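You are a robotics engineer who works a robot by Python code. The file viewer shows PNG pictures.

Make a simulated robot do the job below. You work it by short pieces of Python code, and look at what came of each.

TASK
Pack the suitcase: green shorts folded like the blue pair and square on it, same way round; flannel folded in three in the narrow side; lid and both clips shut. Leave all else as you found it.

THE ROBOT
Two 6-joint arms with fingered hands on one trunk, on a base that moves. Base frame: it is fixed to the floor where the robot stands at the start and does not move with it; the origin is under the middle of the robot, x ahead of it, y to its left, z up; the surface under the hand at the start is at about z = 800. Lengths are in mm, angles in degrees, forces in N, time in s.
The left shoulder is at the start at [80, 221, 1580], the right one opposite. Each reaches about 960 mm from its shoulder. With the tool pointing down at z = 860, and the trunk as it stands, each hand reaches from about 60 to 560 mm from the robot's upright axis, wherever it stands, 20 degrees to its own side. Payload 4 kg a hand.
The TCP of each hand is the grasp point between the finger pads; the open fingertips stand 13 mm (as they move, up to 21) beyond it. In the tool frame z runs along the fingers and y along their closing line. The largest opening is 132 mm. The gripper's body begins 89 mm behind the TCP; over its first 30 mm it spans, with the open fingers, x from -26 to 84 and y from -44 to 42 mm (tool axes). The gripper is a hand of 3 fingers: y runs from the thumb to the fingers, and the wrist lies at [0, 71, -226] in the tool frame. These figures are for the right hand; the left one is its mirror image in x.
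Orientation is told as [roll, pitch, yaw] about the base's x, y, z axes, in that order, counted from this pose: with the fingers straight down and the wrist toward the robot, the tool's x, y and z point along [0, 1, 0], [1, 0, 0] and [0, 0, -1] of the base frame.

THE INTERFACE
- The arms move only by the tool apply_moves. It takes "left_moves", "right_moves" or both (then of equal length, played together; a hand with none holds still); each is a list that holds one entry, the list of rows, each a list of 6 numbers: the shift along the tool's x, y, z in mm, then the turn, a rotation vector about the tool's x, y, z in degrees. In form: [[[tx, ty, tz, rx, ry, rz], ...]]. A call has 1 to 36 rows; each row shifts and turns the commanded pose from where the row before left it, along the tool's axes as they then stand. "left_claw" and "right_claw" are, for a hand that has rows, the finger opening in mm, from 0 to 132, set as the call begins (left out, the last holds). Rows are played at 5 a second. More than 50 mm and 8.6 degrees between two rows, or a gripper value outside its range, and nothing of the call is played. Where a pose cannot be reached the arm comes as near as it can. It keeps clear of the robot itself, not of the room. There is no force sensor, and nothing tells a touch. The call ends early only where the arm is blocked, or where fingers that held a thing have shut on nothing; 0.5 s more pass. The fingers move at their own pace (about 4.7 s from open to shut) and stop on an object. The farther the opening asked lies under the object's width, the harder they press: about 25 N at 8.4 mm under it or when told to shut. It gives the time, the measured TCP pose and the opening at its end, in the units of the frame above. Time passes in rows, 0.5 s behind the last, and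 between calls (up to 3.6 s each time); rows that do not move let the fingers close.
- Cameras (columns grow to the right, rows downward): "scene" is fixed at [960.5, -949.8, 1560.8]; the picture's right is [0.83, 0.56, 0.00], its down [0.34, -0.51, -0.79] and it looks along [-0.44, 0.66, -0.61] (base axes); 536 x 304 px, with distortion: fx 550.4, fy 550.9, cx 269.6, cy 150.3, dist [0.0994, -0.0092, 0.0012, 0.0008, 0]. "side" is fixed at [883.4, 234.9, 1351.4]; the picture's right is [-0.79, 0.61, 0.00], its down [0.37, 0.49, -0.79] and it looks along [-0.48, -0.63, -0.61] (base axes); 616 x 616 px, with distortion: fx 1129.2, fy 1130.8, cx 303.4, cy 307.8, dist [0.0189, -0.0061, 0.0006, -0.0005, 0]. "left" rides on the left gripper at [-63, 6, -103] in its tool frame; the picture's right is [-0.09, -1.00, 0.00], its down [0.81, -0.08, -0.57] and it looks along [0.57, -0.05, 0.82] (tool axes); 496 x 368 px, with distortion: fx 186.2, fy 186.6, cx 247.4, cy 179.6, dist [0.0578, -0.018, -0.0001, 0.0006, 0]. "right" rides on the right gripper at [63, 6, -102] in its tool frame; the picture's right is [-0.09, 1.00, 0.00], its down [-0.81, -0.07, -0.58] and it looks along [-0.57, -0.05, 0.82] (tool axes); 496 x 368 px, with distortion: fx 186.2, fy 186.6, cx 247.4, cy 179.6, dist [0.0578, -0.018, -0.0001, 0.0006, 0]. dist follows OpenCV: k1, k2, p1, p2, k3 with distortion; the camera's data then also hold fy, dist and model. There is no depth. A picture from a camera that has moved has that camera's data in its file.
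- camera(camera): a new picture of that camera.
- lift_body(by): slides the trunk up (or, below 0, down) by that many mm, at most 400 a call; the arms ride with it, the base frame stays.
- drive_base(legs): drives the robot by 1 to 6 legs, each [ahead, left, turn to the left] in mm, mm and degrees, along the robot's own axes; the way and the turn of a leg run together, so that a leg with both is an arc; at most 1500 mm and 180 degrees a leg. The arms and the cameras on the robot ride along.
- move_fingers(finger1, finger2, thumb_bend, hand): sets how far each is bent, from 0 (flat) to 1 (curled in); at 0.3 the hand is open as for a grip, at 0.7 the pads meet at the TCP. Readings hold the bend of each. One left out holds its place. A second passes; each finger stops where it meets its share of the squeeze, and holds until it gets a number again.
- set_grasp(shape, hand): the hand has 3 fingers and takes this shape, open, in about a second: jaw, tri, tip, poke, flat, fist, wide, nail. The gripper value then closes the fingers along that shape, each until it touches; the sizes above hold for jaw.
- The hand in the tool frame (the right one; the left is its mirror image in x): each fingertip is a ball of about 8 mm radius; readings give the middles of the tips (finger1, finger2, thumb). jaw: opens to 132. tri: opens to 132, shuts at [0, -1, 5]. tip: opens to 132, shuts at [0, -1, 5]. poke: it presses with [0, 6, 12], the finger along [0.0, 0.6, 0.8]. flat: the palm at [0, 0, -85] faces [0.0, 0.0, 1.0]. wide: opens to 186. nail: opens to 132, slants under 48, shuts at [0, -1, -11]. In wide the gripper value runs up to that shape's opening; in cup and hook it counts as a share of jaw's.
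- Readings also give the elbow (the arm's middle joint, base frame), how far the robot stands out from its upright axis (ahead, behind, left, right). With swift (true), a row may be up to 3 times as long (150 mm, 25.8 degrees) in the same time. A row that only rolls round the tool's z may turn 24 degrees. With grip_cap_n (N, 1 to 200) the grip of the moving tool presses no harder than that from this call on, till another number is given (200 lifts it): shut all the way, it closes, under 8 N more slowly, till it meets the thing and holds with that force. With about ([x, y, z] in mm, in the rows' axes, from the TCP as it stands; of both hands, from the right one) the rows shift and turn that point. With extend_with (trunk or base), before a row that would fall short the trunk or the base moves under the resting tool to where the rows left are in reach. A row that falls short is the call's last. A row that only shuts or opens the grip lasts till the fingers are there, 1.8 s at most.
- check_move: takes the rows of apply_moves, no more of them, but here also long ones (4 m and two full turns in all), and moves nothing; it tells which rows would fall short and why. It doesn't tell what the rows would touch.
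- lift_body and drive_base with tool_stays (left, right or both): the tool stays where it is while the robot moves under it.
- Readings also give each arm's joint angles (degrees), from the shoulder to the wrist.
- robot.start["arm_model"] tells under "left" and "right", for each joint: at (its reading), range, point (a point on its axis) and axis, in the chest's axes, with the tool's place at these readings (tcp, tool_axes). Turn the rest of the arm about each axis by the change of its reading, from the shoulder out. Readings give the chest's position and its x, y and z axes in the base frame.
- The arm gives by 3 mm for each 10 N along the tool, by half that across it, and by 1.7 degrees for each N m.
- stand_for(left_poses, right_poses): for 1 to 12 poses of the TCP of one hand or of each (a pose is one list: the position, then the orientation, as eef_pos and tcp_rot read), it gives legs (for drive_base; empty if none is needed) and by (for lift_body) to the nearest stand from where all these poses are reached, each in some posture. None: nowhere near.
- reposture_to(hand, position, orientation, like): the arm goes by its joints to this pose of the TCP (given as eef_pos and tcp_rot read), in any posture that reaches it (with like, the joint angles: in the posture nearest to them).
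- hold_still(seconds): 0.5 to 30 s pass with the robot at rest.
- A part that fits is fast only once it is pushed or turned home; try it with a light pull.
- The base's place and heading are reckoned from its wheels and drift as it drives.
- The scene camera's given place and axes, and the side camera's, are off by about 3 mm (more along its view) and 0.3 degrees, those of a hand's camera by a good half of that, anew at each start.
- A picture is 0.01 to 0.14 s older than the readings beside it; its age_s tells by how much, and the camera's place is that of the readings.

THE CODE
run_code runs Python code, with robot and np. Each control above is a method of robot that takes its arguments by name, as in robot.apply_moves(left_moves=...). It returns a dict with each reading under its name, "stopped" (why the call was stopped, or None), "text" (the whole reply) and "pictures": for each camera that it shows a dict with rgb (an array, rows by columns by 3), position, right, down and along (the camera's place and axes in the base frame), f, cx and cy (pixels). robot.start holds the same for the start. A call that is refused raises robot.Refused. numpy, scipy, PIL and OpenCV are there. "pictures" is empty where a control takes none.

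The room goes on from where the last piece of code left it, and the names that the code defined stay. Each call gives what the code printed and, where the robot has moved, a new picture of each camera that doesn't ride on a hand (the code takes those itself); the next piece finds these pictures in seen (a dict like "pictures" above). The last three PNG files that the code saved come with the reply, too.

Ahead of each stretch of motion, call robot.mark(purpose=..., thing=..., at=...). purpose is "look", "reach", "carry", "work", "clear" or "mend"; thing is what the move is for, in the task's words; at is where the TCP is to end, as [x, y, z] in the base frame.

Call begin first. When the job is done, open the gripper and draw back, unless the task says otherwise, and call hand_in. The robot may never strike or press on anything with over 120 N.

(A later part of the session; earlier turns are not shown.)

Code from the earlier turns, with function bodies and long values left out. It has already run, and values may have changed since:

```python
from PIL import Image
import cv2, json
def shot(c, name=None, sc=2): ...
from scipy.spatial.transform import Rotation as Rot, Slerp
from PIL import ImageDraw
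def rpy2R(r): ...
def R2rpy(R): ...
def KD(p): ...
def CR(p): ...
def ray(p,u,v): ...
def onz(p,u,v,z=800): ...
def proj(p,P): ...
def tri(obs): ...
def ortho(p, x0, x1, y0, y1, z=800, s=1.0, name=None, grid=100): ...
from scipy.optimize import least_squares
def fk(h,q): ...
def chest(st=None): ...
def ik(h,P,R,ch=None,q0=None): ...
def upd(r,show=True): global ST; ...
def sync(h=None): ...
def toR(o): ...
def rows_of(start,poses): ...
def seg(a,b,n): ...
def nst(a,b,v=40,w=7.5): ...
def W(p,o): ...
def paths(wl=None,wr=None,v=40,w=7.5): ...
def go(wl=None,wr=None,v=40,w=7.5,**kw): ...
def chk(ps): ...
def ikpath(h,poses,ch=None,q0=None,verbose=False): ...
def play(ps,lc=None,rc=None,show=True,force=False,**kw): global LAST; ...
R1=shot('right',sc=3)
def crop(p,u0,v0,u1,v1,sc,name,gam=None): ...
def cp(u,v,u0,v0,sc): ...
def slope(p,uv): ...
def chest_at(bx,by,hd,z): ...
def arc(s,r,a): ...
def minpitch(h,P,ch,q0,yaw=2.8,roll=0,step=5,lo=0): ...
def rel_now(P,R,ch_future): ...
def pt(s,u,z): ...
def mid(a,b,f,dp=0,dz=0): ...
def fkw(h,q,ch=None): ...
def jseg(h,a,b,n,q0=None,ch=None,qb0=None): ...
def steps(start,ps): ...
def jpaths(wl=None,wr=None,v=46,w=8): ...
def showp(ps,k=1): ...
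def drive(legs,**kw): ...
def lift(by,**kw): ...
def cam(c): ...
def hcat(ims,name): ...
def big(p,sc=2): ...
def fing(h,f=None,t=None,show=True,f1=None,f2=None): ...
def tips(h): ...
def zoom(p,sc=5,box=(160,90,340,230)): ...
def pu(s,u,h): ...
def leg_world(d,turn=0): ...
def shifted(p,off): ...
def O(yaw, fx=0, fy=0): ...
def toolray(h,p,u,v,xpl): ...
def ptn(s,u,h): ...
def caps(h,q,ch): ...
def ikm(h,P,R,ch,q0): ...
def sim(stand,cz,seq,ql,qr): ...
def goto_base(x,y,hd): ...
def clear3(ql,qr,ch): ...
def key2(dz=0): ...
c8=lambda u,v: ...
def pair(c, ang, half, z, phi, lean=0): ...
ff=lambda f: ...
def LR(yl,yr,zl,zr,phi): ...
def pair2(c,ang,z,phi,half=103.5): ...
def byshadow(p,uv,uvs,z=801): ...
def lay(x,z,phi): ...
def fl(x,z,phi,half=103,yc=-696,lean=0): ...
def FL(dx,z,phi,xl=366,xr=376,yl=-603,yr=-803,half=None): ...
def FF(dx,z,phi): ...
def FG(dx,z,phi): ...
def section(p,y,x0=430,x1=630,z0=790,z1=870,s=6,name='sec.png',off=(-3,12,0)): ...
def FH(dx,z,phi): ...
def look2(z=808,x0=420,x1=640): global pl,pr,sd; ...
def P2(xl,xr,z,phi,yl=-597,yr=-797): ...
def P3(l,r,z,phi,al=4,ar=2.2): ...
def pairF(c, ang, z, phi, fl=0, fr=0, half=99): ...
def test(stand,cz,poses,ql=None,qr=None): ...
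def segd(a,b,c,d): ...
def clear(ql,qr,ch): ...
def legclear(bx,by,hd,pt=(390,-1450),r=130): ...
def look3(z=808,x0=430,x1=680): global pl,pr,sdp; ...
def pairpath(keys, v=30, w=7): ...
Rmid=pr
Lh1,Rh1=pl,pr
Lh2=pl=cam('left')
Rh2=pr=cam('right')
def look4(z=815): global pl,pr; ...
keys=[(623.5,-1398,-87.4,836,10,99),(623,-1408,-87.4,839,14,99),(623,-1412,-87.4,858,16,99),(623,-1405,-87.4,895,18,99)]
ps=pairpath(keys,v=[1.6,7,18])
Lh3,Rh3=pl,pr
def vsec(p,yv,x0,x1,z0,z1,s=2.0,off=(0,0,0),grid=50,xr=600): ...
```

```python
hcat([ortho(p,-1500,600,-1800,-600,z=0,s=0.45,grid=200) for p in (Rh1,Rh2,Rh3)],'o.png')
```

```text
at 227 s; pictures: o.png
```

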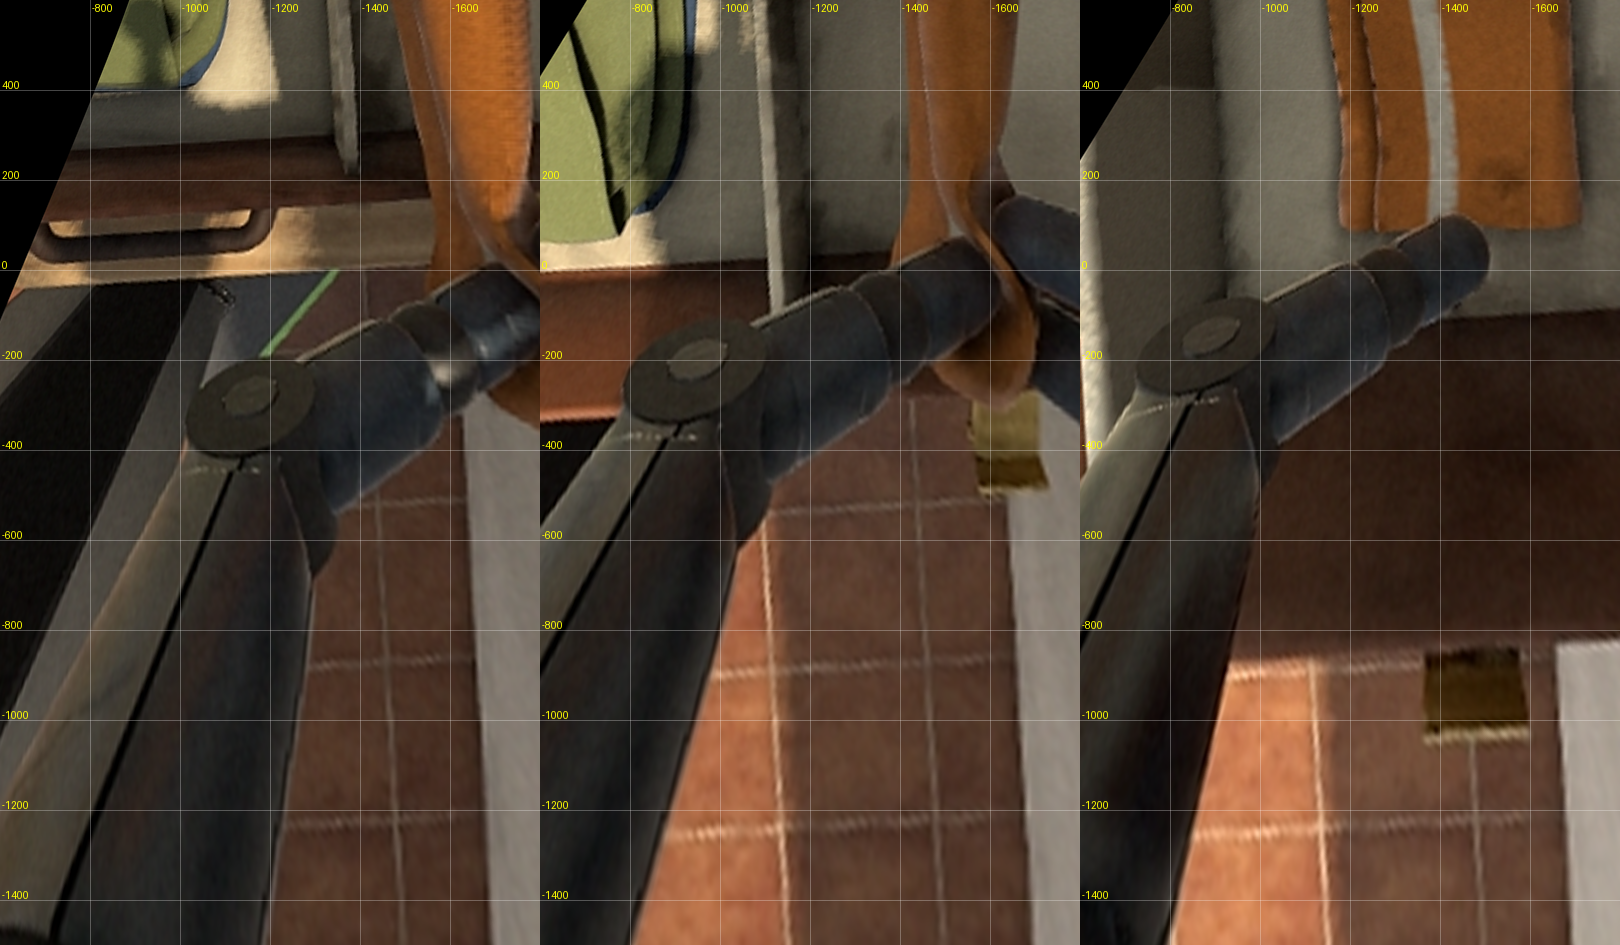

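```python
HX,HZ=792,897
def lidpt(th,r,n=0,y=-1195):
    t=np.radians(th); u=np.array([-np.cos(t),np.sin(t)]); nn=np.array([np.sin(t),np.cos(t)])
    p=u*r+nn*n
    return np.array([HX+p[0]*0.999,y+p[0]*0.0454,HZ+p[1]])
for stand in [(50,-1160,2.6),(90,-1150,2.6),(20,-1170,2.6)]:
    ch=chest_at(*stand,1584); print(stand,legclear(*stand))
    for h in ('right',):
      for th in (101,80,60,40,20,0):
        P=lidpt(th,385,10); row=[]
        for phi in (45,55,65,75,90):
            q,e=ik(h,P,rpy2R([0,-phi,2.6]),ch,[0,10,0,90,0,-90,0]); row.append((phi,round(e),int(q[3]),int(q[5])))
        print(h,th,P.round(),row)
    for h,y in (('left',-1010),('right',-1400)):
      for P in ([345,y,880],[440,y,935]):
        row=[]
        for phi in (30,45,60,75,90):
            q,e=ik(h,P,rpy2R([0,-phi,2.6]),ch,[0,10,0,90,0,-90,0]); row.append((phi,round(e),int(q[1]),int(q[3]),int(q[5])))
        print(h,P,row)
```

```text
(50, -1160, 2.6) 78
right 101 [  875. -1191.  1273.] [(45, 0, 59, -107), (55, 0, 70, -101), (65, 0, 77, -91), (75, 0, 81, -80), (90, 0, 82, -61)]
right 80 [  735. -1198.  1278.] [(45, 48, 98, -114), (55, 9, 104, -114), (65, 0, 109, -106), (75, 0, 111, -93), (90, 0, 110, -71)]
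right 60 [  608. -1203.  1235.] [(45, 54, 121, -114), (55, 13, 124, -114), (65, 0, 127, -105), (75, 0, 127, -91), (90, 0, 124, -69)]
right 40 [  504. -1208.  1152.] [(45, 11, 129, -114), (55, 0, 131, -105), (65, 0, 130, -92), (75, 0, 128, -78), (90, 0, 121, -61)]
right 20 [  434. -1211.  1038.] [(45, 0, 121, -96), (55, 0, 120, -84), (65, 0, 118, -74), (75, 0, 113, -66), (90, 0, 103, -59)]
right 0 [  407. -1212.   907.] [(45, 0, 100, -74), (55, 0, 97, -64), (65, 0, 93, -56), (75, 0, 86, -52), (90, 0, 71, -54)]
left [345, -1010, 880] [(30, 0, -26, 102, -84), (45, 0, -31, 101, -65), (60, 0, -33, 95, -51), (75, 0, -31, 84, -52), (90, 0, -24, 67, 63)]
left [440, -1010, 935] [(30, 0, -15, 103, -98), (45, 0, -22, 105, -78), (60, 0, -27, 102, -57), (75, 0, -29, 94, -40), (90, 0, -26, 81, -35)]
right [345, -1400, 880] [(30, 0, -31, 104, -83), (45, 0, -37, 103, -61), (60, 0, -39, 96, -42), (75, 0, -37, 85, -52), (90, 0, -36, 68, 39)]
right [440, -1400, 935] [(30, 0, -19, 107, -97), (45, 0, -27, 108, -76), (60, 0, -32, 105, -53), (75, 0, -34, 96, -31), (90, 0, -31, 83, -20)]
(90, -1150, 2.6) 53
right 101 [  875. -1191.  1273.] [(45, 0, 73, -114), (55, 0, 82, -106), (65, 0, 88, -96), (75, 0, 91, -84), (90, 0, 92, -64)]
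right 80 [  735. -1198.  1278.] [(45, 62, 107, -114), (55, 21, 113, -114), (65, 0, 117, -108), (75, 0, 119, -95), (90, 0, 117, -73)]
right 60 [  608. -1203.  1235.] [(45, 58, 128, -114), (55, 17, 131, -114), (65, 0, 133, -106), (75, 0, 133, -91), (90, 0, 129, -69)]
right 40 [  504. -1208.  1152.] [(45, 10, 135, -114), (55, 0, 136, -104), (65, 0, 135, -91), (75, 0, 132, -79), (90, 0, 124, -65)]
right 20 [  434. -1211.  1038.] [(45, 0, 125, -95), (55, 0, 124, -84), (65, 0, 120, -75), (75, 0, 115, -70), (90, 0, 104, -68)]
right 0 [  407. -1212.   907.] [(45, 0, 103, -73), (55, 0, 100, -64), (65, 0, 95, -59), (75, 0, 87, -59), (90, 0, 72, -64)]
left [345, -1010, 880] [(30, 0, -30, 104, -82), (45, 0, -35, 102, -64), (60, 0, -35, 95, -58), (75, 0, -30, 83, -66), (90, 0, -40, 66, 43)]
left [440, -1010, 935] [(30, 0, -20, 107, -96), (45, 0, -27, 108, -76), (60, 0, -31, 104, -58), (75, 0, -32, 96, -47), (90, 0, -28, 82, -48)]
right [345, -1400, 880] [(30, 0, -36, 107, -80), (45, 0, -41, 104, -59), (60, 0, -41, 97, -56), (75, 0, -45, 85, -28), (90, 0, -38, 67, 29)]
right [440, -1400, 935] [(30, 0, -25, 111, -95), (45, 0, -33, 111, -73), (60, 0, -37, 107, -51), (75, 0, -38, 98, -36), (90, 0, -34, 84, -40)]
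(20, -1170, 2.6) 99
right 101 [  875. -1191.  1273.] [(45, 0, 45, -100), (55, 0, 59, -95), (65, 0, 67, -87), (75, 0, 72, -76), (90, 0, 73, -57)]
right 80 [  735. -1198.  1278.] [(45, 35, 90, -114), (55, 0, 98, -114), (65, 0, 102, -103), (75, 0, 105, -91), (90, 0, 105, -70)]
right 60 [  608. -1203.  1235.] [(45, 49, 115, -114), (55, 8, 119, -114), (65, 0, 122, -104), (75, 0, 122, -90), (90, 0, 119, -68)]
right 40 [  504. -1208.  1152.] [(45, 11, 124, -114), (55, 0, 126, -105), (65, 0, 126, -92), (75, 0, 124, -78), (90, 0, 118, -60)]
right 20 [  434. -1211.  1038.] [(45, 0, 118, -97), (55, 0, 117, -85), (65, 0, 115, -74), (75, 0, 111, -64), (90, 0, 101, -55)]
right 0 [  407. -1212.   907.] [(45, 0, 97, -75), (55, 0, 95, -64), (65, 0, 90, -55), (75, 0, 84, -49), (90, 0, 69, -48)]
left [345, -1010, 880] [(30, 0, -22, 100, -86), (45, 0, -29, 99, -66), (60, 0, -32, 94, -48), (75, 0, -30, 83, -41), (90, 0, -24, 67, -49)]
left [440, -1010, 935] [(30, 0, -11, 100, -98), (45, 0, -18, 103, -79), (60, 0, -24, 100, -58), (75, 0, -26, 93, -38), (90, 0, -24, 80, -27)]
right [345, -1400, 880] [(30, 0, -27, 102, -85), (45, 0, -33, 102, -63), (60, 0, -37, 96, -40), (75, 0, -36, 85, -26), (90, 0, -30, 69, 48)]
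right [440, -1400, 935] [(30, 0, -15, 103, -98), (45, 0, -23, 106, -77), (60, 0, -28, 103, -54), (75, 0, -30, 95, -30), (90, 0, -28, 82, -12)]
at 227 s; pictures: none, as the robot has not moved
```

```python
robot.mark(purpose='clear',thing='flannel',at=[622,-1405,976])
lift(82)
robot.mark(purpose='reach',thing='lid',at=[860,-1192,1275])
leg=goto_base(30,-1165,2.6); print(leg)
drive([leg])
Lh4=pl=cam('left'); Rh4=pr=cam('right'); hcat([big(pl,2),big(pr,2)],'both.png')
a=ortho(pl,300,900,-1550,-850,z=896,s=1.3,grid=50); b=ortho(pr,300,900,-1550,-850,z=896,s=1.3,grid=50)
hcat([a,b],'o.png')
```

```text
t 228.5 stopped None base [192.2, -1092.8, -40.1] chest [194.2, -1095.3, 1584.1]
  left [722.0, -1400.7, 976.1] [-0.2, -17.9, -87.3] w 31.9 q [-12.2, 24.7, 0.0, 64.1, -12.9, -106.7, -36.8] dcmd [0. 0. 0.]
  right [524.0, -1409.7, 975.3] [0.2, -17.8, -87.5] w 33.1 q [-27.4, 6.1, 0.0, 89.9, 21.8, -101.0, 77.9] dcmd [0. 0. 0.]
[-133.4510807208916, -123.34041874436365, 42.7]
t 231.0 stopped None base [30.9, -1162.7, 2.4] chest [38.3, -1161.4, 1584.0]
  left [633.8, -1030.7, 975.6] [-0.2, -17.9, -44.8] w 31.9 q [-12.2, 24.8, 0.0, 64.0, -12.9, -106.6, -36.8] dcmd [0. 0. 0.]
  right [493.9, -1170.8, 975.4] [0.1, -17.8, -45.0] w 33.1 q [-27.4, 6.1, 0.0, 89.9, 21.8, -101.0, 77.9] dcmd [0. 0. 0.]
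['stands out: [660.0, 290.0, 310.0, 320.0]']
at 231 s; pictures: scene, side, both.png, o.png
```

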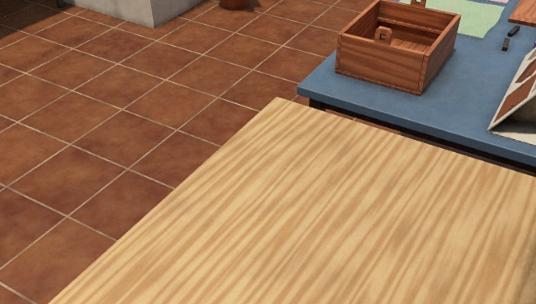

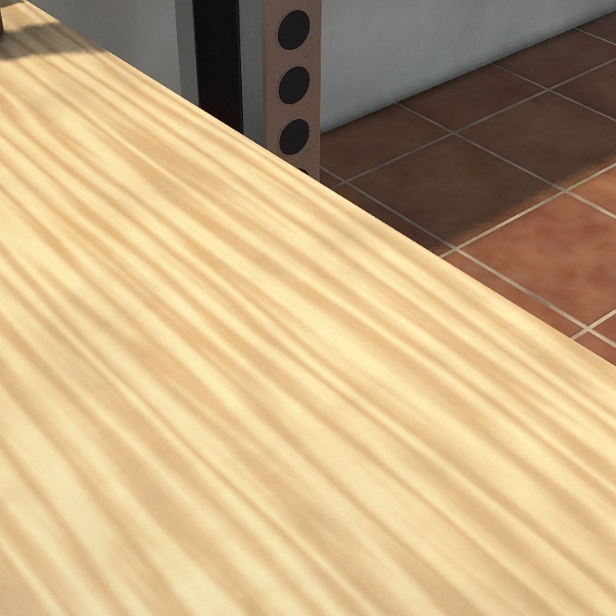

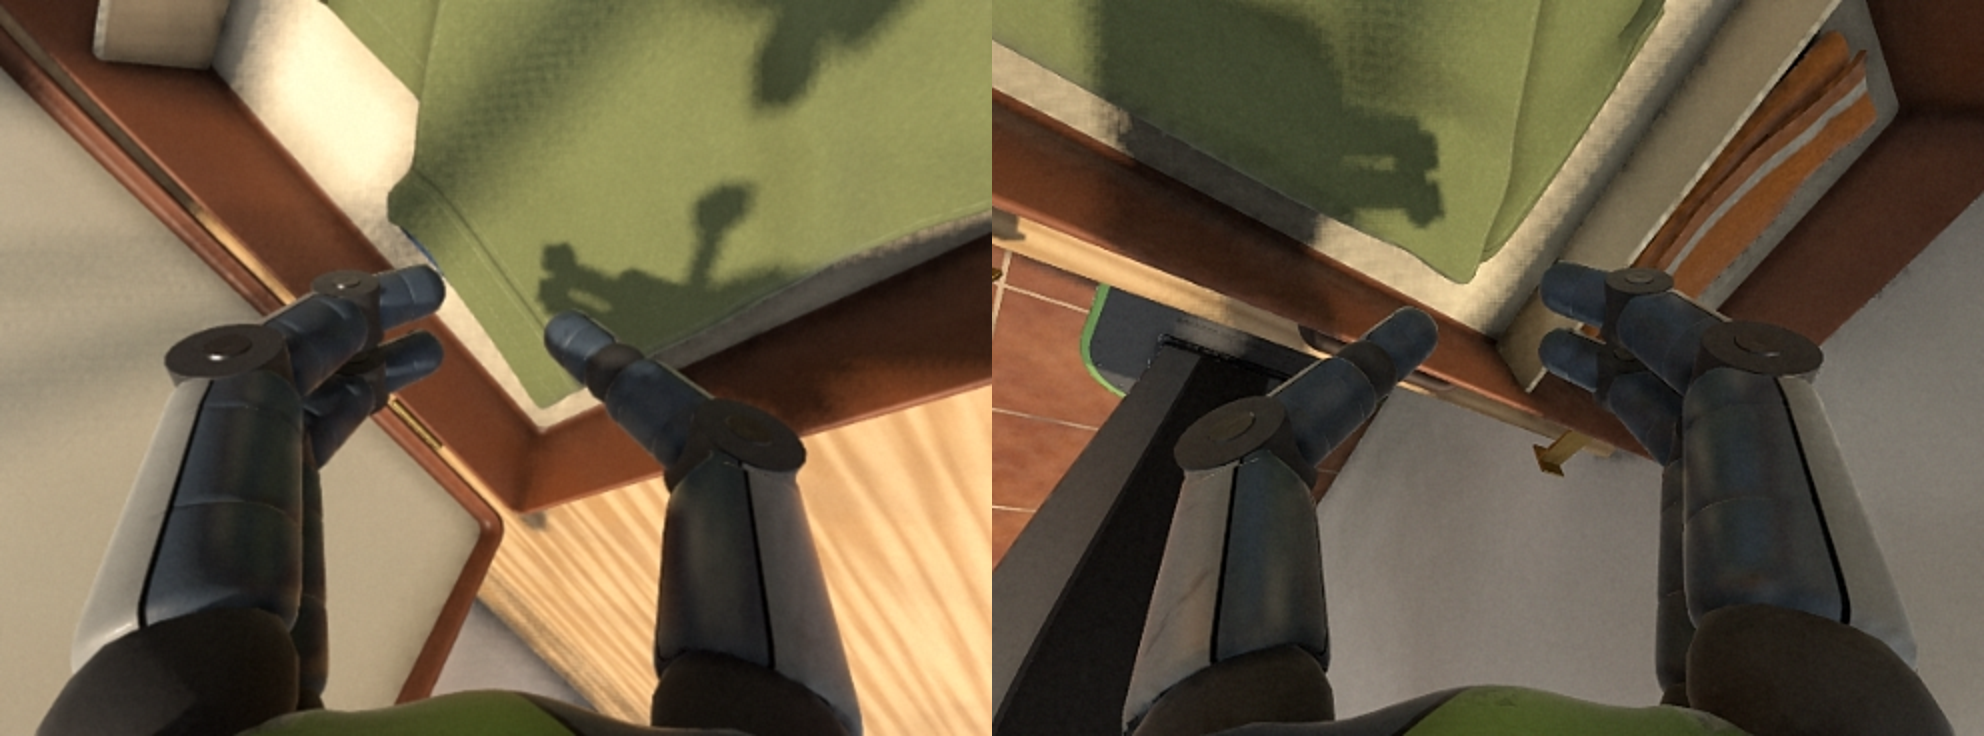

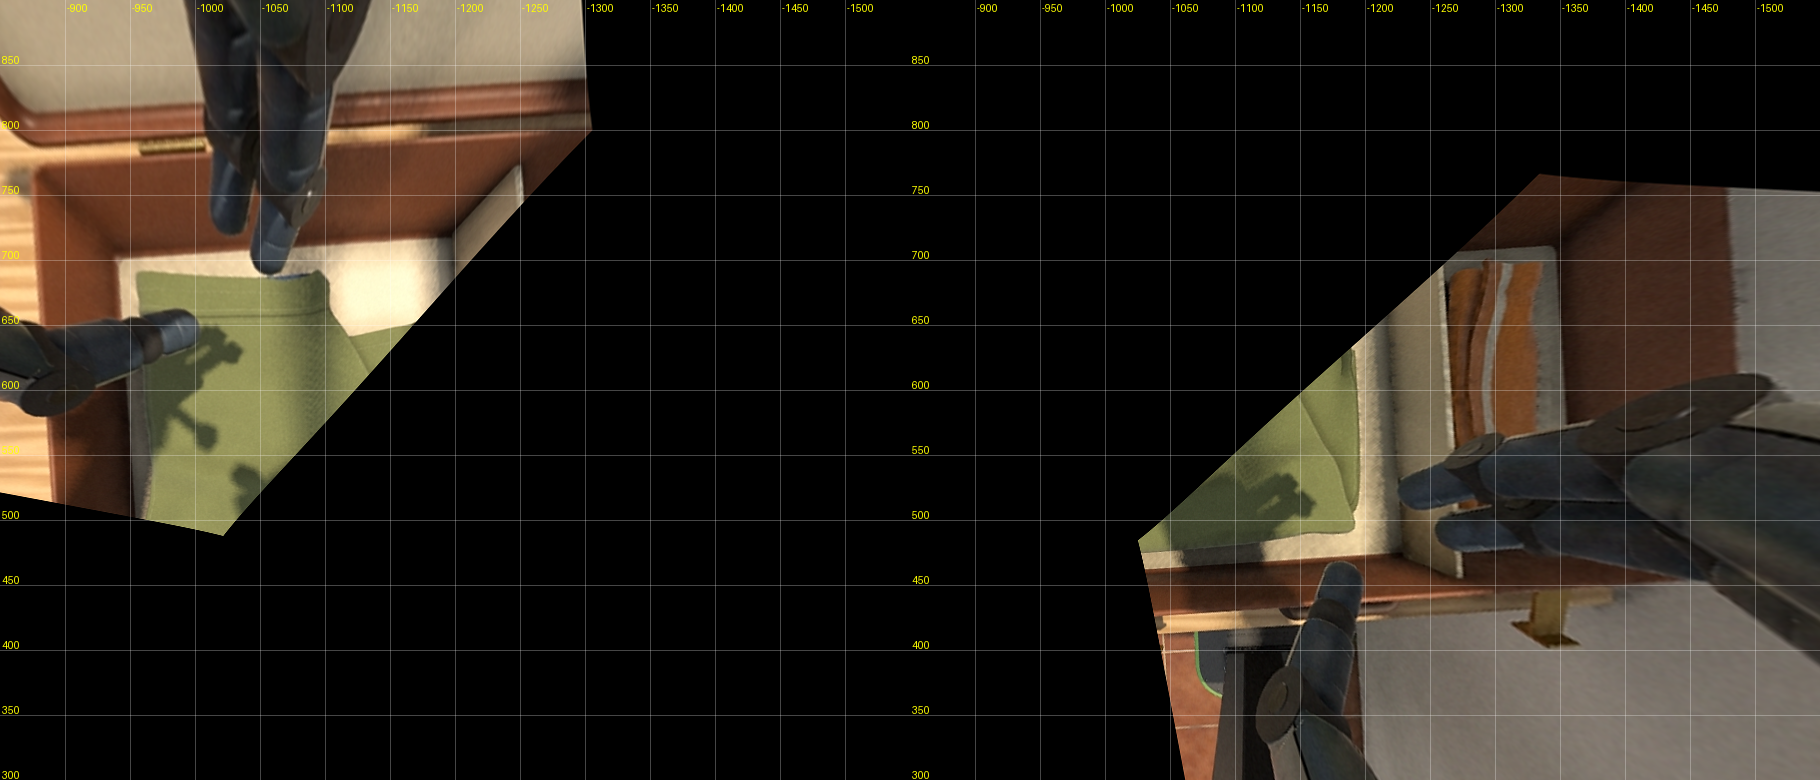

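```python
YAW=3.3
wl=[W([470,-985,985],[0,-36,-18]),W([270,-1005,935],[0,-50,YAW])]
wr=[W([570,-1195,1120],[0,-48,-18]),W([720,-1185,1290],[0,-68,YAW])]
ps=jpaths(wl,wr,v=46)
ql=ikpath('left',ps['left']); qr=ikpath('right',ps['right'])
print(len(ps['left']),ql[1].max(),qr[1].max())
print([clear(a,b,chest())[0] for a,b in zip(ql[0],qr[0])])
print(np.array([p for p,_ in ps['left']]).round()); print(np.array([p for p,_ in ps['right']]).round())
chk(ps)
```

```text
12 6.203323795740686e-08 2.666757497553335e-11
[3, 24, 27, 40, 64, 93, 115, 150, 163, 183, 208, 246]
[[  612. -1022.   964.]
 [  587. -1014.   958.]
 [  560. -1006.   957.]
 [  531.  -998.   961.]
 [  501.  -991.   970.]
 [  470.  -985.   985.]
 [  439. -1013.   967.]
 [  404. -1030.   954.]
 [  366. -1038.   945.]
 [  330. -1035.   939.]
 [  297. -1024.   936.]
 [  270. -1005.   935.]]
[[  511. -1175.   996.]
 [  527. -1179.  1018.]
 [  541. -1182.  1042.]
 [  553. -1186.  1067.]
 [  563. -1190.  1093.]
 [  570. -1195.  1120.]
 [  599. -1189.  1145.]
 [  626. -1184.  1171.]
 [  652. -1182.  1199.]
 [  676. -1181.  1228.]
 [  699. -1182.  1259.]
 [  720. -1185.  1290.]]
every row is in reach
left fingertips at the last pose, as now bent (base frame): [[288.0, -1016.0, 950.0], [287.0, -992.0, 950.0], [255.0, -1006.0, 914.0]]
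right fingertips at the last pose, as now bent (base frame): [[731.0, -1173.0, 1312.0], [732.0, -1197.0, 1312.0], [712.0, -1186.0, 1266.0]]
at 231 s; pictures: scene, side
```

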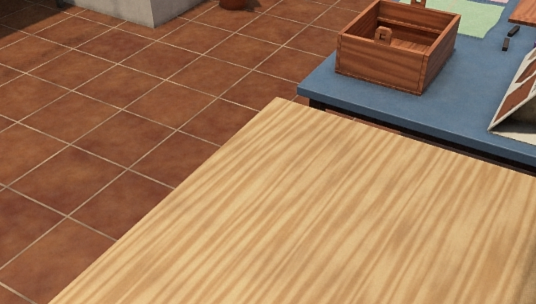

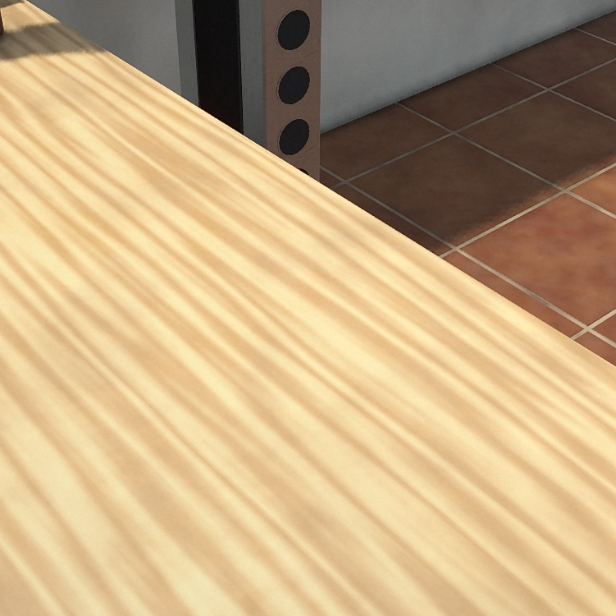

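```python
wl=[W([452,-1012,975],[0,-35,-20]),W([270,-1000,935],[0,-50,YAW])]
wr=[W([590,-1180,1125],[0,-48,-18]),W([720,-1185,1290],[0,-68,YAW])]
ps2=paths(wl,wr,v=46,w=8)
ql=ikpath('left',ps2['left']); qr=ikpath('right',ps2['right'])
print(len(ps2['left']),ql[1].max(),qr[1].max(),[clear(a,b,chest())[0] for a,b in zip(ql[0],qr[0])])
use=ps2 if max(ql[1].max(),qr[1].max())<0.5 else ps
play(use,rc=60)
Lh5=pl=cam('left'); Rh5=pr=cam('right'); hcat([big(pl,2),big(pr,2)],'both.png')
```

```text
11 6.493445416264995e-09 4.746106802119184e-12 [-8, 9, 7, 22, 52, 91, 152, 189, 213, 230, 250]
TEXT ["left joints allow a turn about the tool's z of: [80.0, -60.0]", "right joints allow a turn about the tool's z of: [140.0, -190.0]"]
t 234.0 stopped None base [30.8, -1162.8, 2.3] chest [35.1, -1161.8, 1584.1]
  left [268.5, -1000.2, 935.2] [0.1, -50.1, 3.4] w 31.7 q [-65.5, -43.5, 0.0, 113.7, -10.3, -66.5, 70.4] dcmd [-1.5 -0.2  0.2]
  right [717.8, -1185.8, 1291.6] [0.0, -68.2, 3.4] w 59.3 q [-21.6, 20.4, 0.0, 110.5, -9.8, -104.0, 15.9] dcmd [-2.2 -0.8  1.6]
at 234 s; pictures: scene, side, both.png
```

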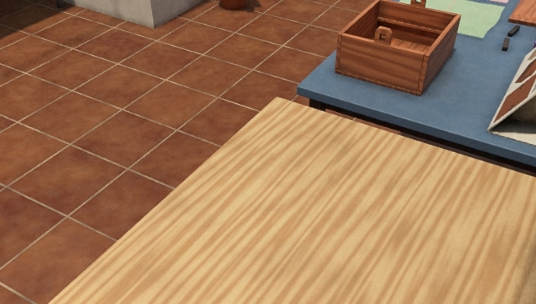

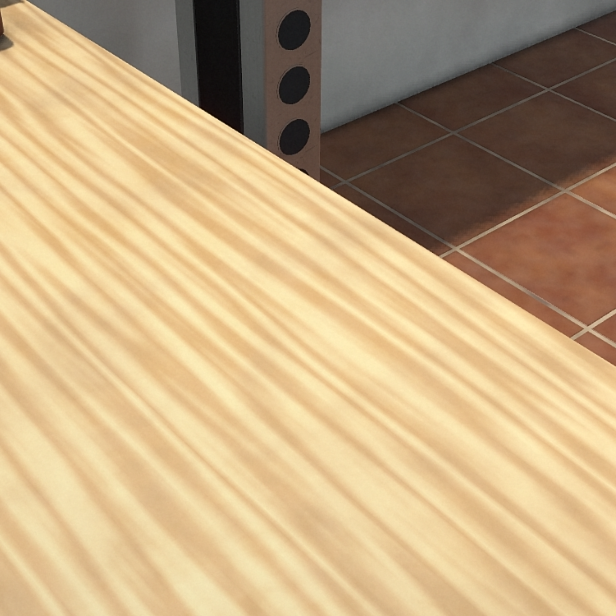

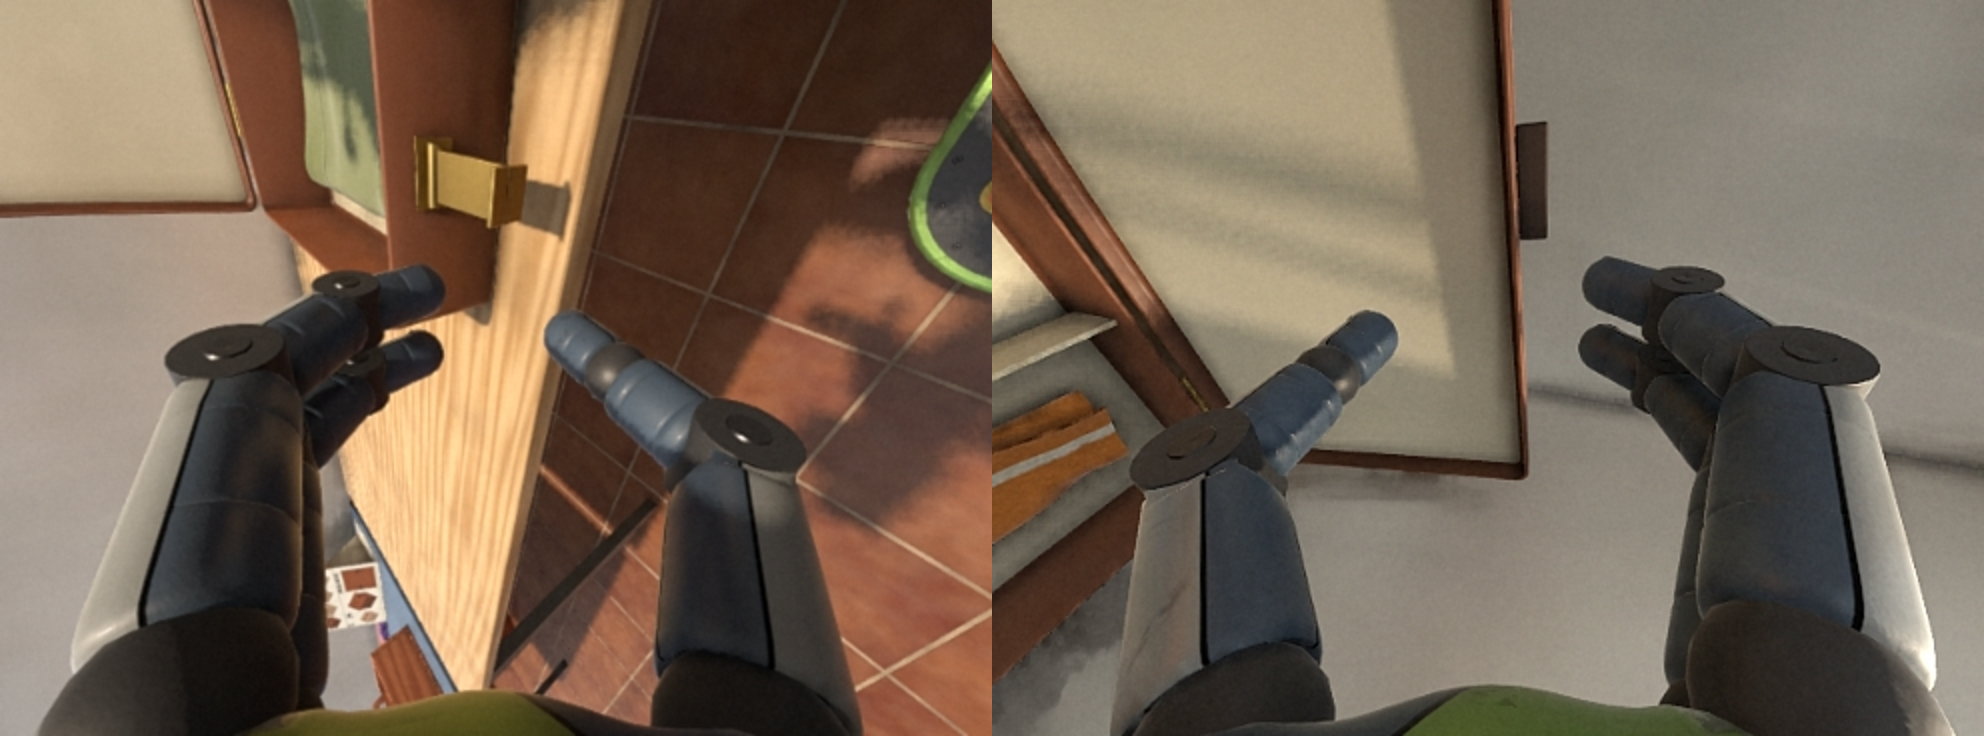

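```python
a=crop(Rh5,235,40,300,140,9,'a.png'); b=crop(Lh5,185,50,295,130,10,'b.png')
hcat([a,b],'ab.png')
c=crop(Rh5,140,210,290,260,8,'c.png')
print(Rh5['position'],Lh5['position'])
```

```text
[  622.  -1129.1  1335.6] [  197.6 -1067.8  1006.1]
at 234 s; pictures: b.png, ab.png, c.png
```

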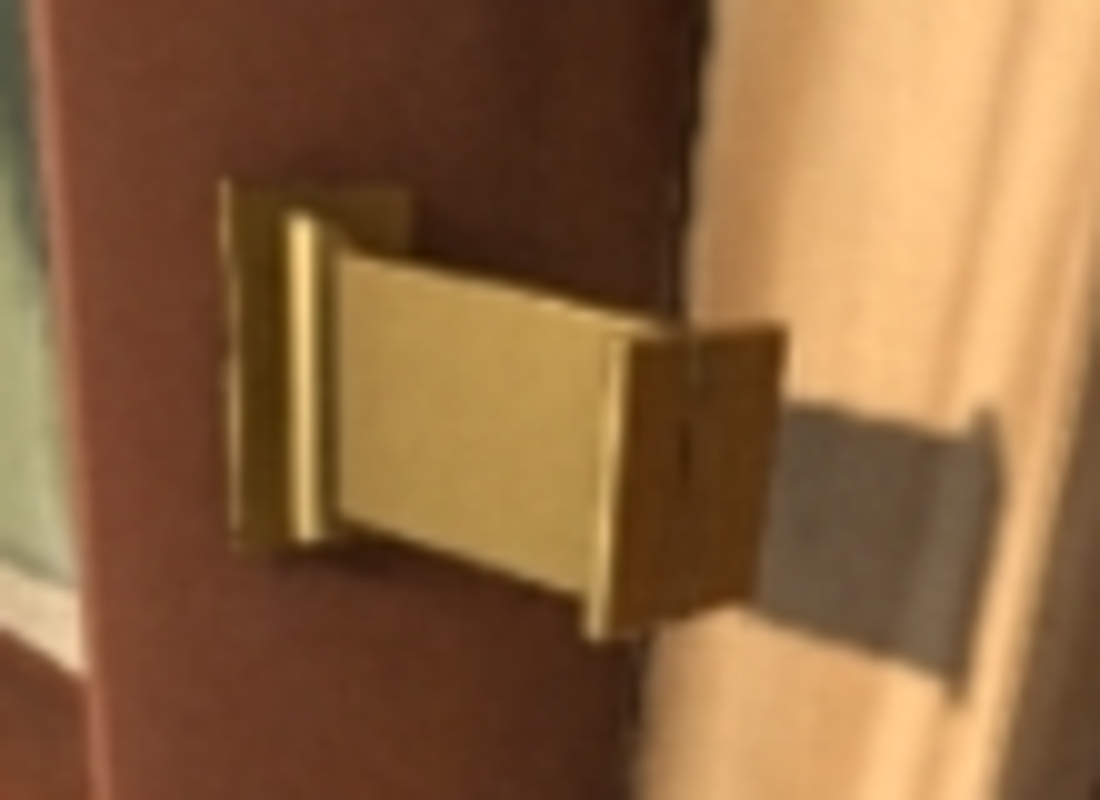

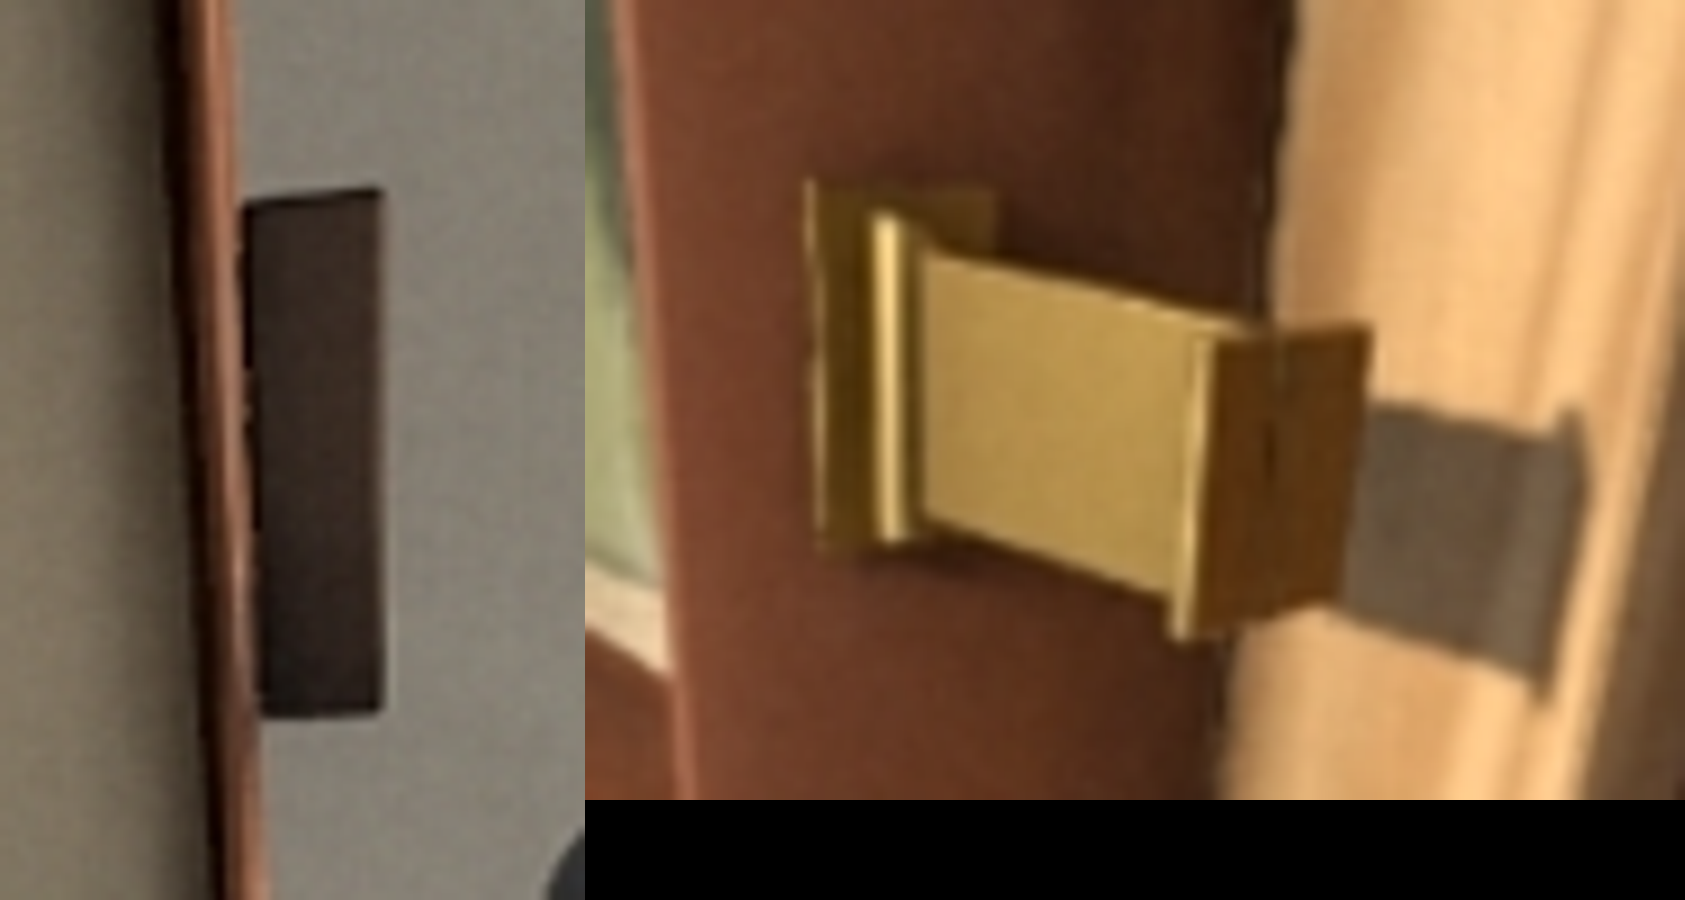

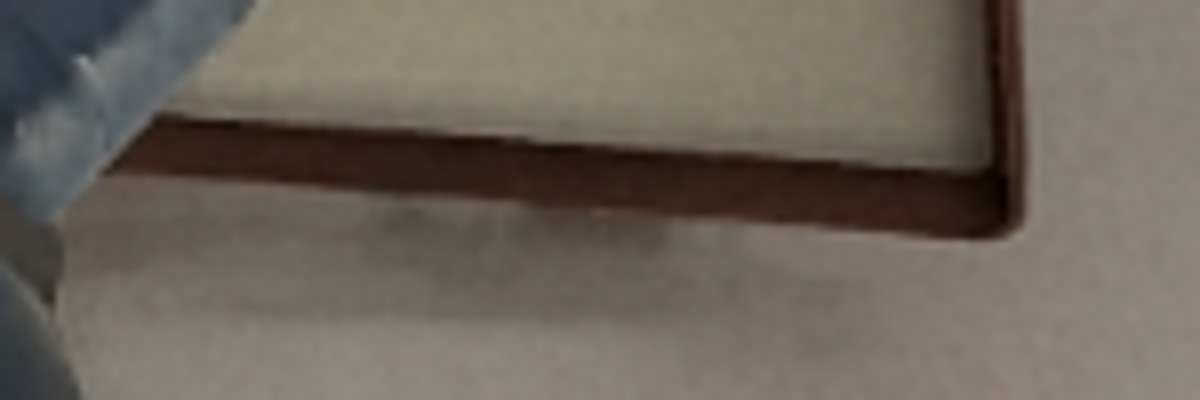

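```python
CS=dict(cx=612,cy=-1185,yaw=3.3,W=600,D=355,zr=896,t=20,th=101,hx=6,hz=2)
def c2w(P,C=None):
    C=C or CS; P=np.atleast_2d(np.array(P,float)); R=Rot.from_euler('z',C['yaw'],degrees=True)
    return R.apply(P*[1,1,0])+np.c_[np.full(len(P),C['cx']),np.full(len(P),C['cy']),P[:,2]]
def w2c(P,C=None):
    C=C or CS; P=np.atleast_2d(np.array(P,float)); R=Rot.from_euler('z',-C['yaw'],degrees=True)
    return R.apply(P-[C['cx'],C['cy'],0])
def lid2c(P,th,C=None):
    C=C or CS; P=np.atleast_2d(np.array(P,float)); H=np.array([C['D']/2+C['hx'],0,C['zr']+C['hz']])
    return Rot.from_euler('y',th,degrees=True).apply(P-H)+H
def box(x0,x1,y0,y1,z0,z1):
    c=[(x,y,z) for x in(x0,x1) for y in(y0,y1) for z in(z0,z1)]
    return [(c[i],c[j]) for i in range(8) for j in range(i+1,8) if sum(a!=b for a,b in zip(c[i],c[j]))==1]
def draw(p,edges,sc=2,col=(0,255,255,200),im=None):
    im=im or big(p,sc); d=ImageDraw.Draw(im,'RGBA')
    for a,b in edges:
        P=np.linspace(a,b,40); v=P-np.array(p['position']); ok=(v@np.array(p['along']))/np.linalg.norm(v,axis=1)>0.45
        uv=(proj(p,P)+.5)*sc-.5
        for i in range(39):
            if ok[i] and ok[i+1]: d.line([tuple(uv[i]),tuple(uv[i+1])],fill=col,width=1)
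    return im
def model(C=None,th=None):
    C=C or CS; th=C['th'] if th is None else th; D,Wd=C['D']/2,C['W']/2
    E=[tuple(c2w(e,C)) for e in box(-D,D,-Wd,Wd,801,C['zr'])]
    E+=[tuple(c2w(lid2c(e,th,C),C)) for e in box(-D,D,-Wd,Wd,C['zr']+1,C['zr']+1+C['t'])]
    return E
hcat([draw(Lh5,model()),draw(Rh5,model())],'m1.png'); hcat([draw(Lh4,model()),draw(Rh4,model())],'m2.png')
```

```text
at 234 s; pictures: m1.png, m2.png
```

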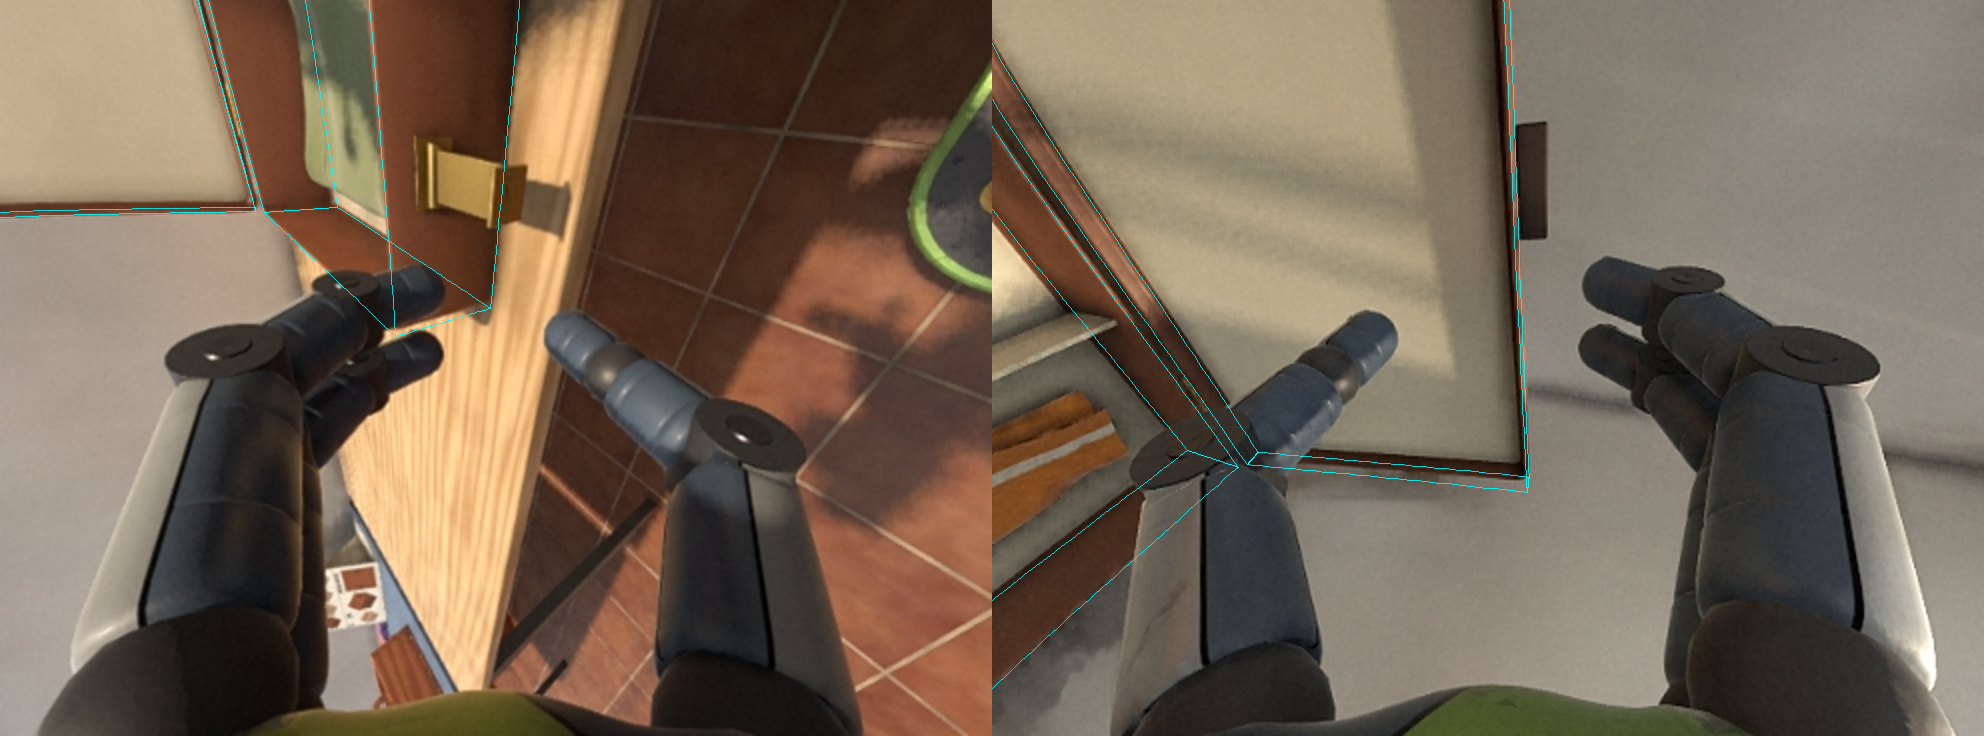

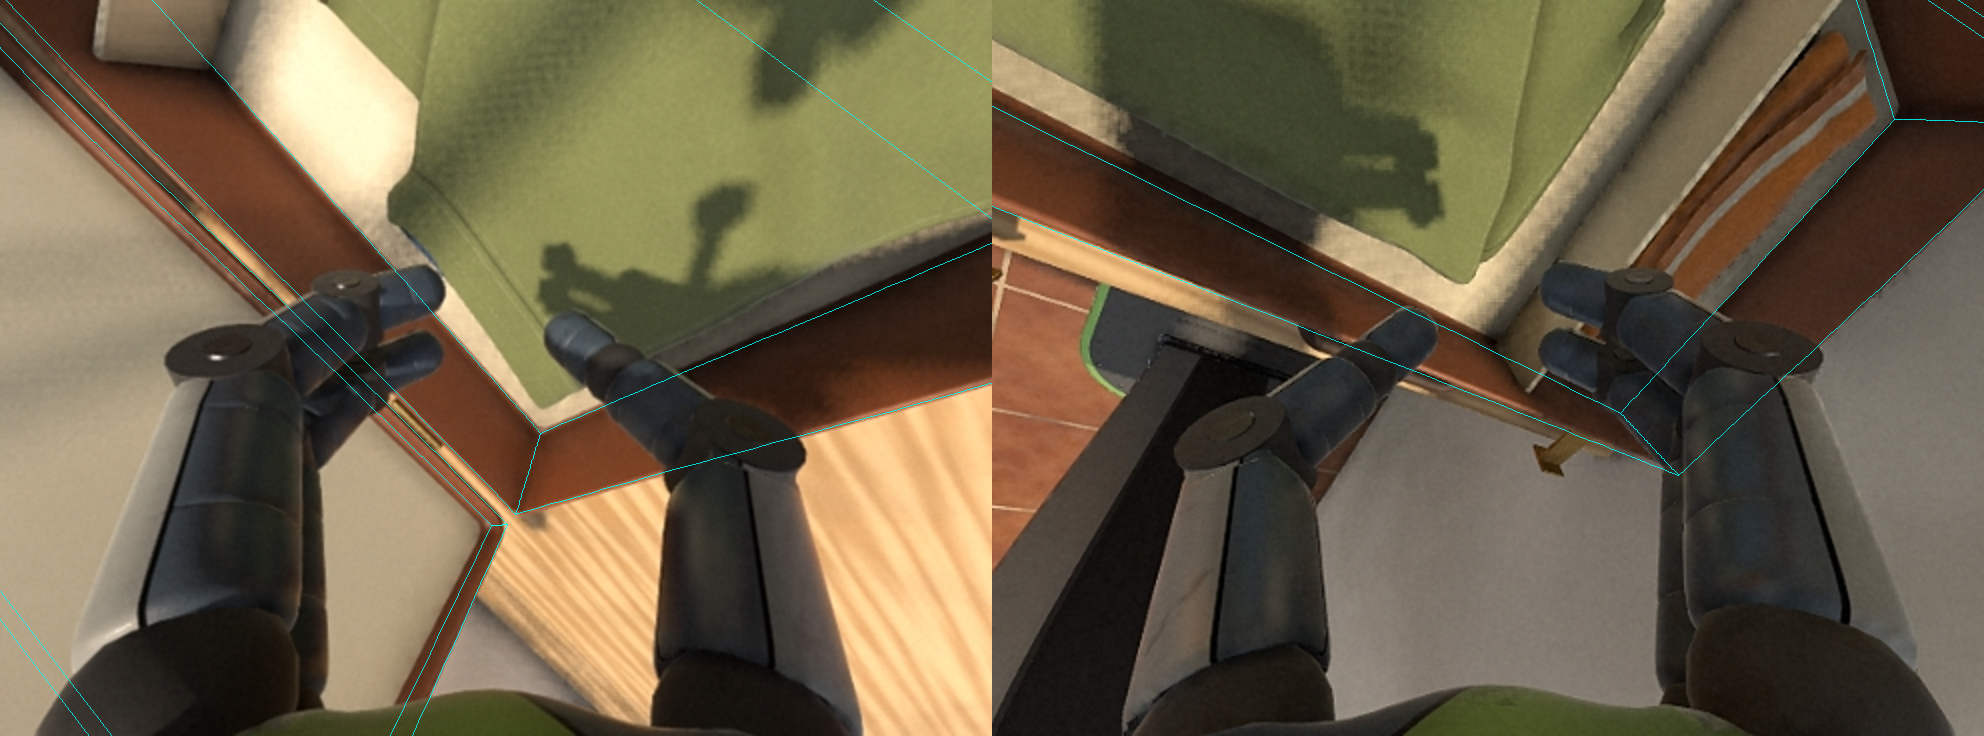

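```python
def linedist(p,uv2,a,b):
    # pixel distance (1x) of the picked point from the projected 3D line
    u,v=(uv2[0]+.5)/2-.5,(uv2[1]+.5)/2-.5
    o,d=ray(p,u,v); n=np.cross(a-o,b-o); n/=np.linalg.norm(n); return float(n@d)*186
def edges(C):
    D,Wd,zr,t=C['D']/2,C['W']/2,C['zr'],C['t']
    L=lambda a,b:tuple(c2w(lid2c([a,b],C['th'],C),C)); B=lambda a,b:tuple(c2w([a,b],C))
    return dict(ft=B((-D,-Wd,zr),(-D,Wd,zr)),fb=B((-D,-Wd,801),(-D,Wd,801)),lt=B((-D,Wd,zr),(D,Wd,zr)),rt=B((-D,-Wd,zr),(D,-Wd,zr)),bt=B((D,-Wd,zr),(D,Wd,zr)),
      ll=L((-D,Wd,zr+1),(D,Wd,zr+1)),lr=L((-D,-Wd,zr+1),(D,-Wd,zr+1)),ltop=L((-D,-Wd,zr+1+t),(-D,Wd,zr+1+t)),
      llb=L((-D,Wd,zr+1+t),(D,Wd,zr+1+t)),hinge=B((D+C['hx'],-Wd,zr+C['hz']),(D+C['hx'],Wd,zr+C['hz'])))
OBS=[(Lh5,'ft',[(368,0),(379,130),(390,265)]),(Lh5,'fb',[(519,5),(506,150),(494,290)]),(Lh5,'ll',[(0,217),(245,210)]),
     (Rh5,'ltop',[(1512-992,0),(1521-992,250),(1529-992,460)]),(Rh5,'lr',[(1310-992,463),(1510-992,478)]),
     (Lh4,'lt',[(540,509),(660,474),(830,429),(985,386)]),(Lh4,'llb',[(430,695),(495,555)]),(Lh4,'hinge',[(392,402),(438,446)]),(Rh5,'hinge',[(1185-992,380),(1203-992,406)]),
     (Rh4,'ft',[(995-992,208),(1300-992,320),(1550-992,425)]),(Rh4,'rt',[(1980-992,195),(1815-992,335)]),(Lh5,'hinge',[(226,85),(241,135)])]
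ks=['cx','cy','yaw','W','D','zr','th','t','hx']
def res(x):
    C=dict(CS); C.update(zip(ks,x)); E=edges(C)
    r=[linedist(p,uv,*E[k]) for p,k,pts in OBS for uv in pts]
    return np.r_[r,(x[7]-20)/4,(x[8]-6)/2,(x[4]-355)/8]
s=least_squares(res,[CS[k] for k in ks]); print(dict(zip(ks,s.x.round(1)))); print(s.fun.round(1))
CS.update(zip(ks,s.x))
# pull block: intersect its corner rays with planes of the lid
def onlid(p,u,v,n,th=None):
    th=CS['th'] if th is None else th
    o,d=ray(p,u,v); A=c2w(lid2c([[0,0,CS['zr']+1+n],[0,0,CS['zr']+2+n]],th)); N=A[1]-A[0]
    X=o+d*((A[0]-o)@N)/(d@N); Q=lid2c(w2c(X),-th)[0]; return Q.round(1),X.round(1)
for n in (5,10,15):
    print(n,[onlid(Rh5,*cp(u,v,235,40,9),n)[0] for u,v in ((383,187),(385,712),(243,203),(262,716))])
hcat([draw(Lh5,model()),draw(Rh5,model())],'m1.png')
```

```text
{'cx': np.float64(613.2), 'cy': np.float64(-1180.3), 'yaw': np.float64(3.7), 'W': np.float64(593.1), 'D': np.float64(355.6), 'zr': np.float64(896.3), 'th': np.float64(101.8), 't': np.float64(6.9), 'hx': np.float64(6.0)}
[ 0.1  0.1  0.2  0.1 -0.1 -0.5 -0.7 -1.3  0.8  0.6 -0.1 -0.3  0.2  0.4
  0.8  0.3  0.2  1.3  1.6  0.4 -0.1 -0.8 -1.  -0.   2.2 -1.4  1.8 -1.7
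  0.2 -0.3 -3.3  0.   0.1]
5 [array([-196.7,   32.3,  902.3]), array([-197.3,  -34.4,  902.3]), array([-178.6,   32.2,  902.3]), array([-178.5,  -34.2,  902.3])]
10 [array([-196.5,   31.9,  907.3]), array([-197.1,  -36. ,  907.3]), array([-178. ,   31.8,  907.3]), array([-177.9,  -35.8,  907.3])]
15 [array([-196.3,   31.6,  912.3]), array([-196.9,  -37.6,  912.3]), array([-177.4,   31.5,  912.3]), array([-177.3,  -37.4,  912.3])]
at 234 s; pictures: m1.png
```

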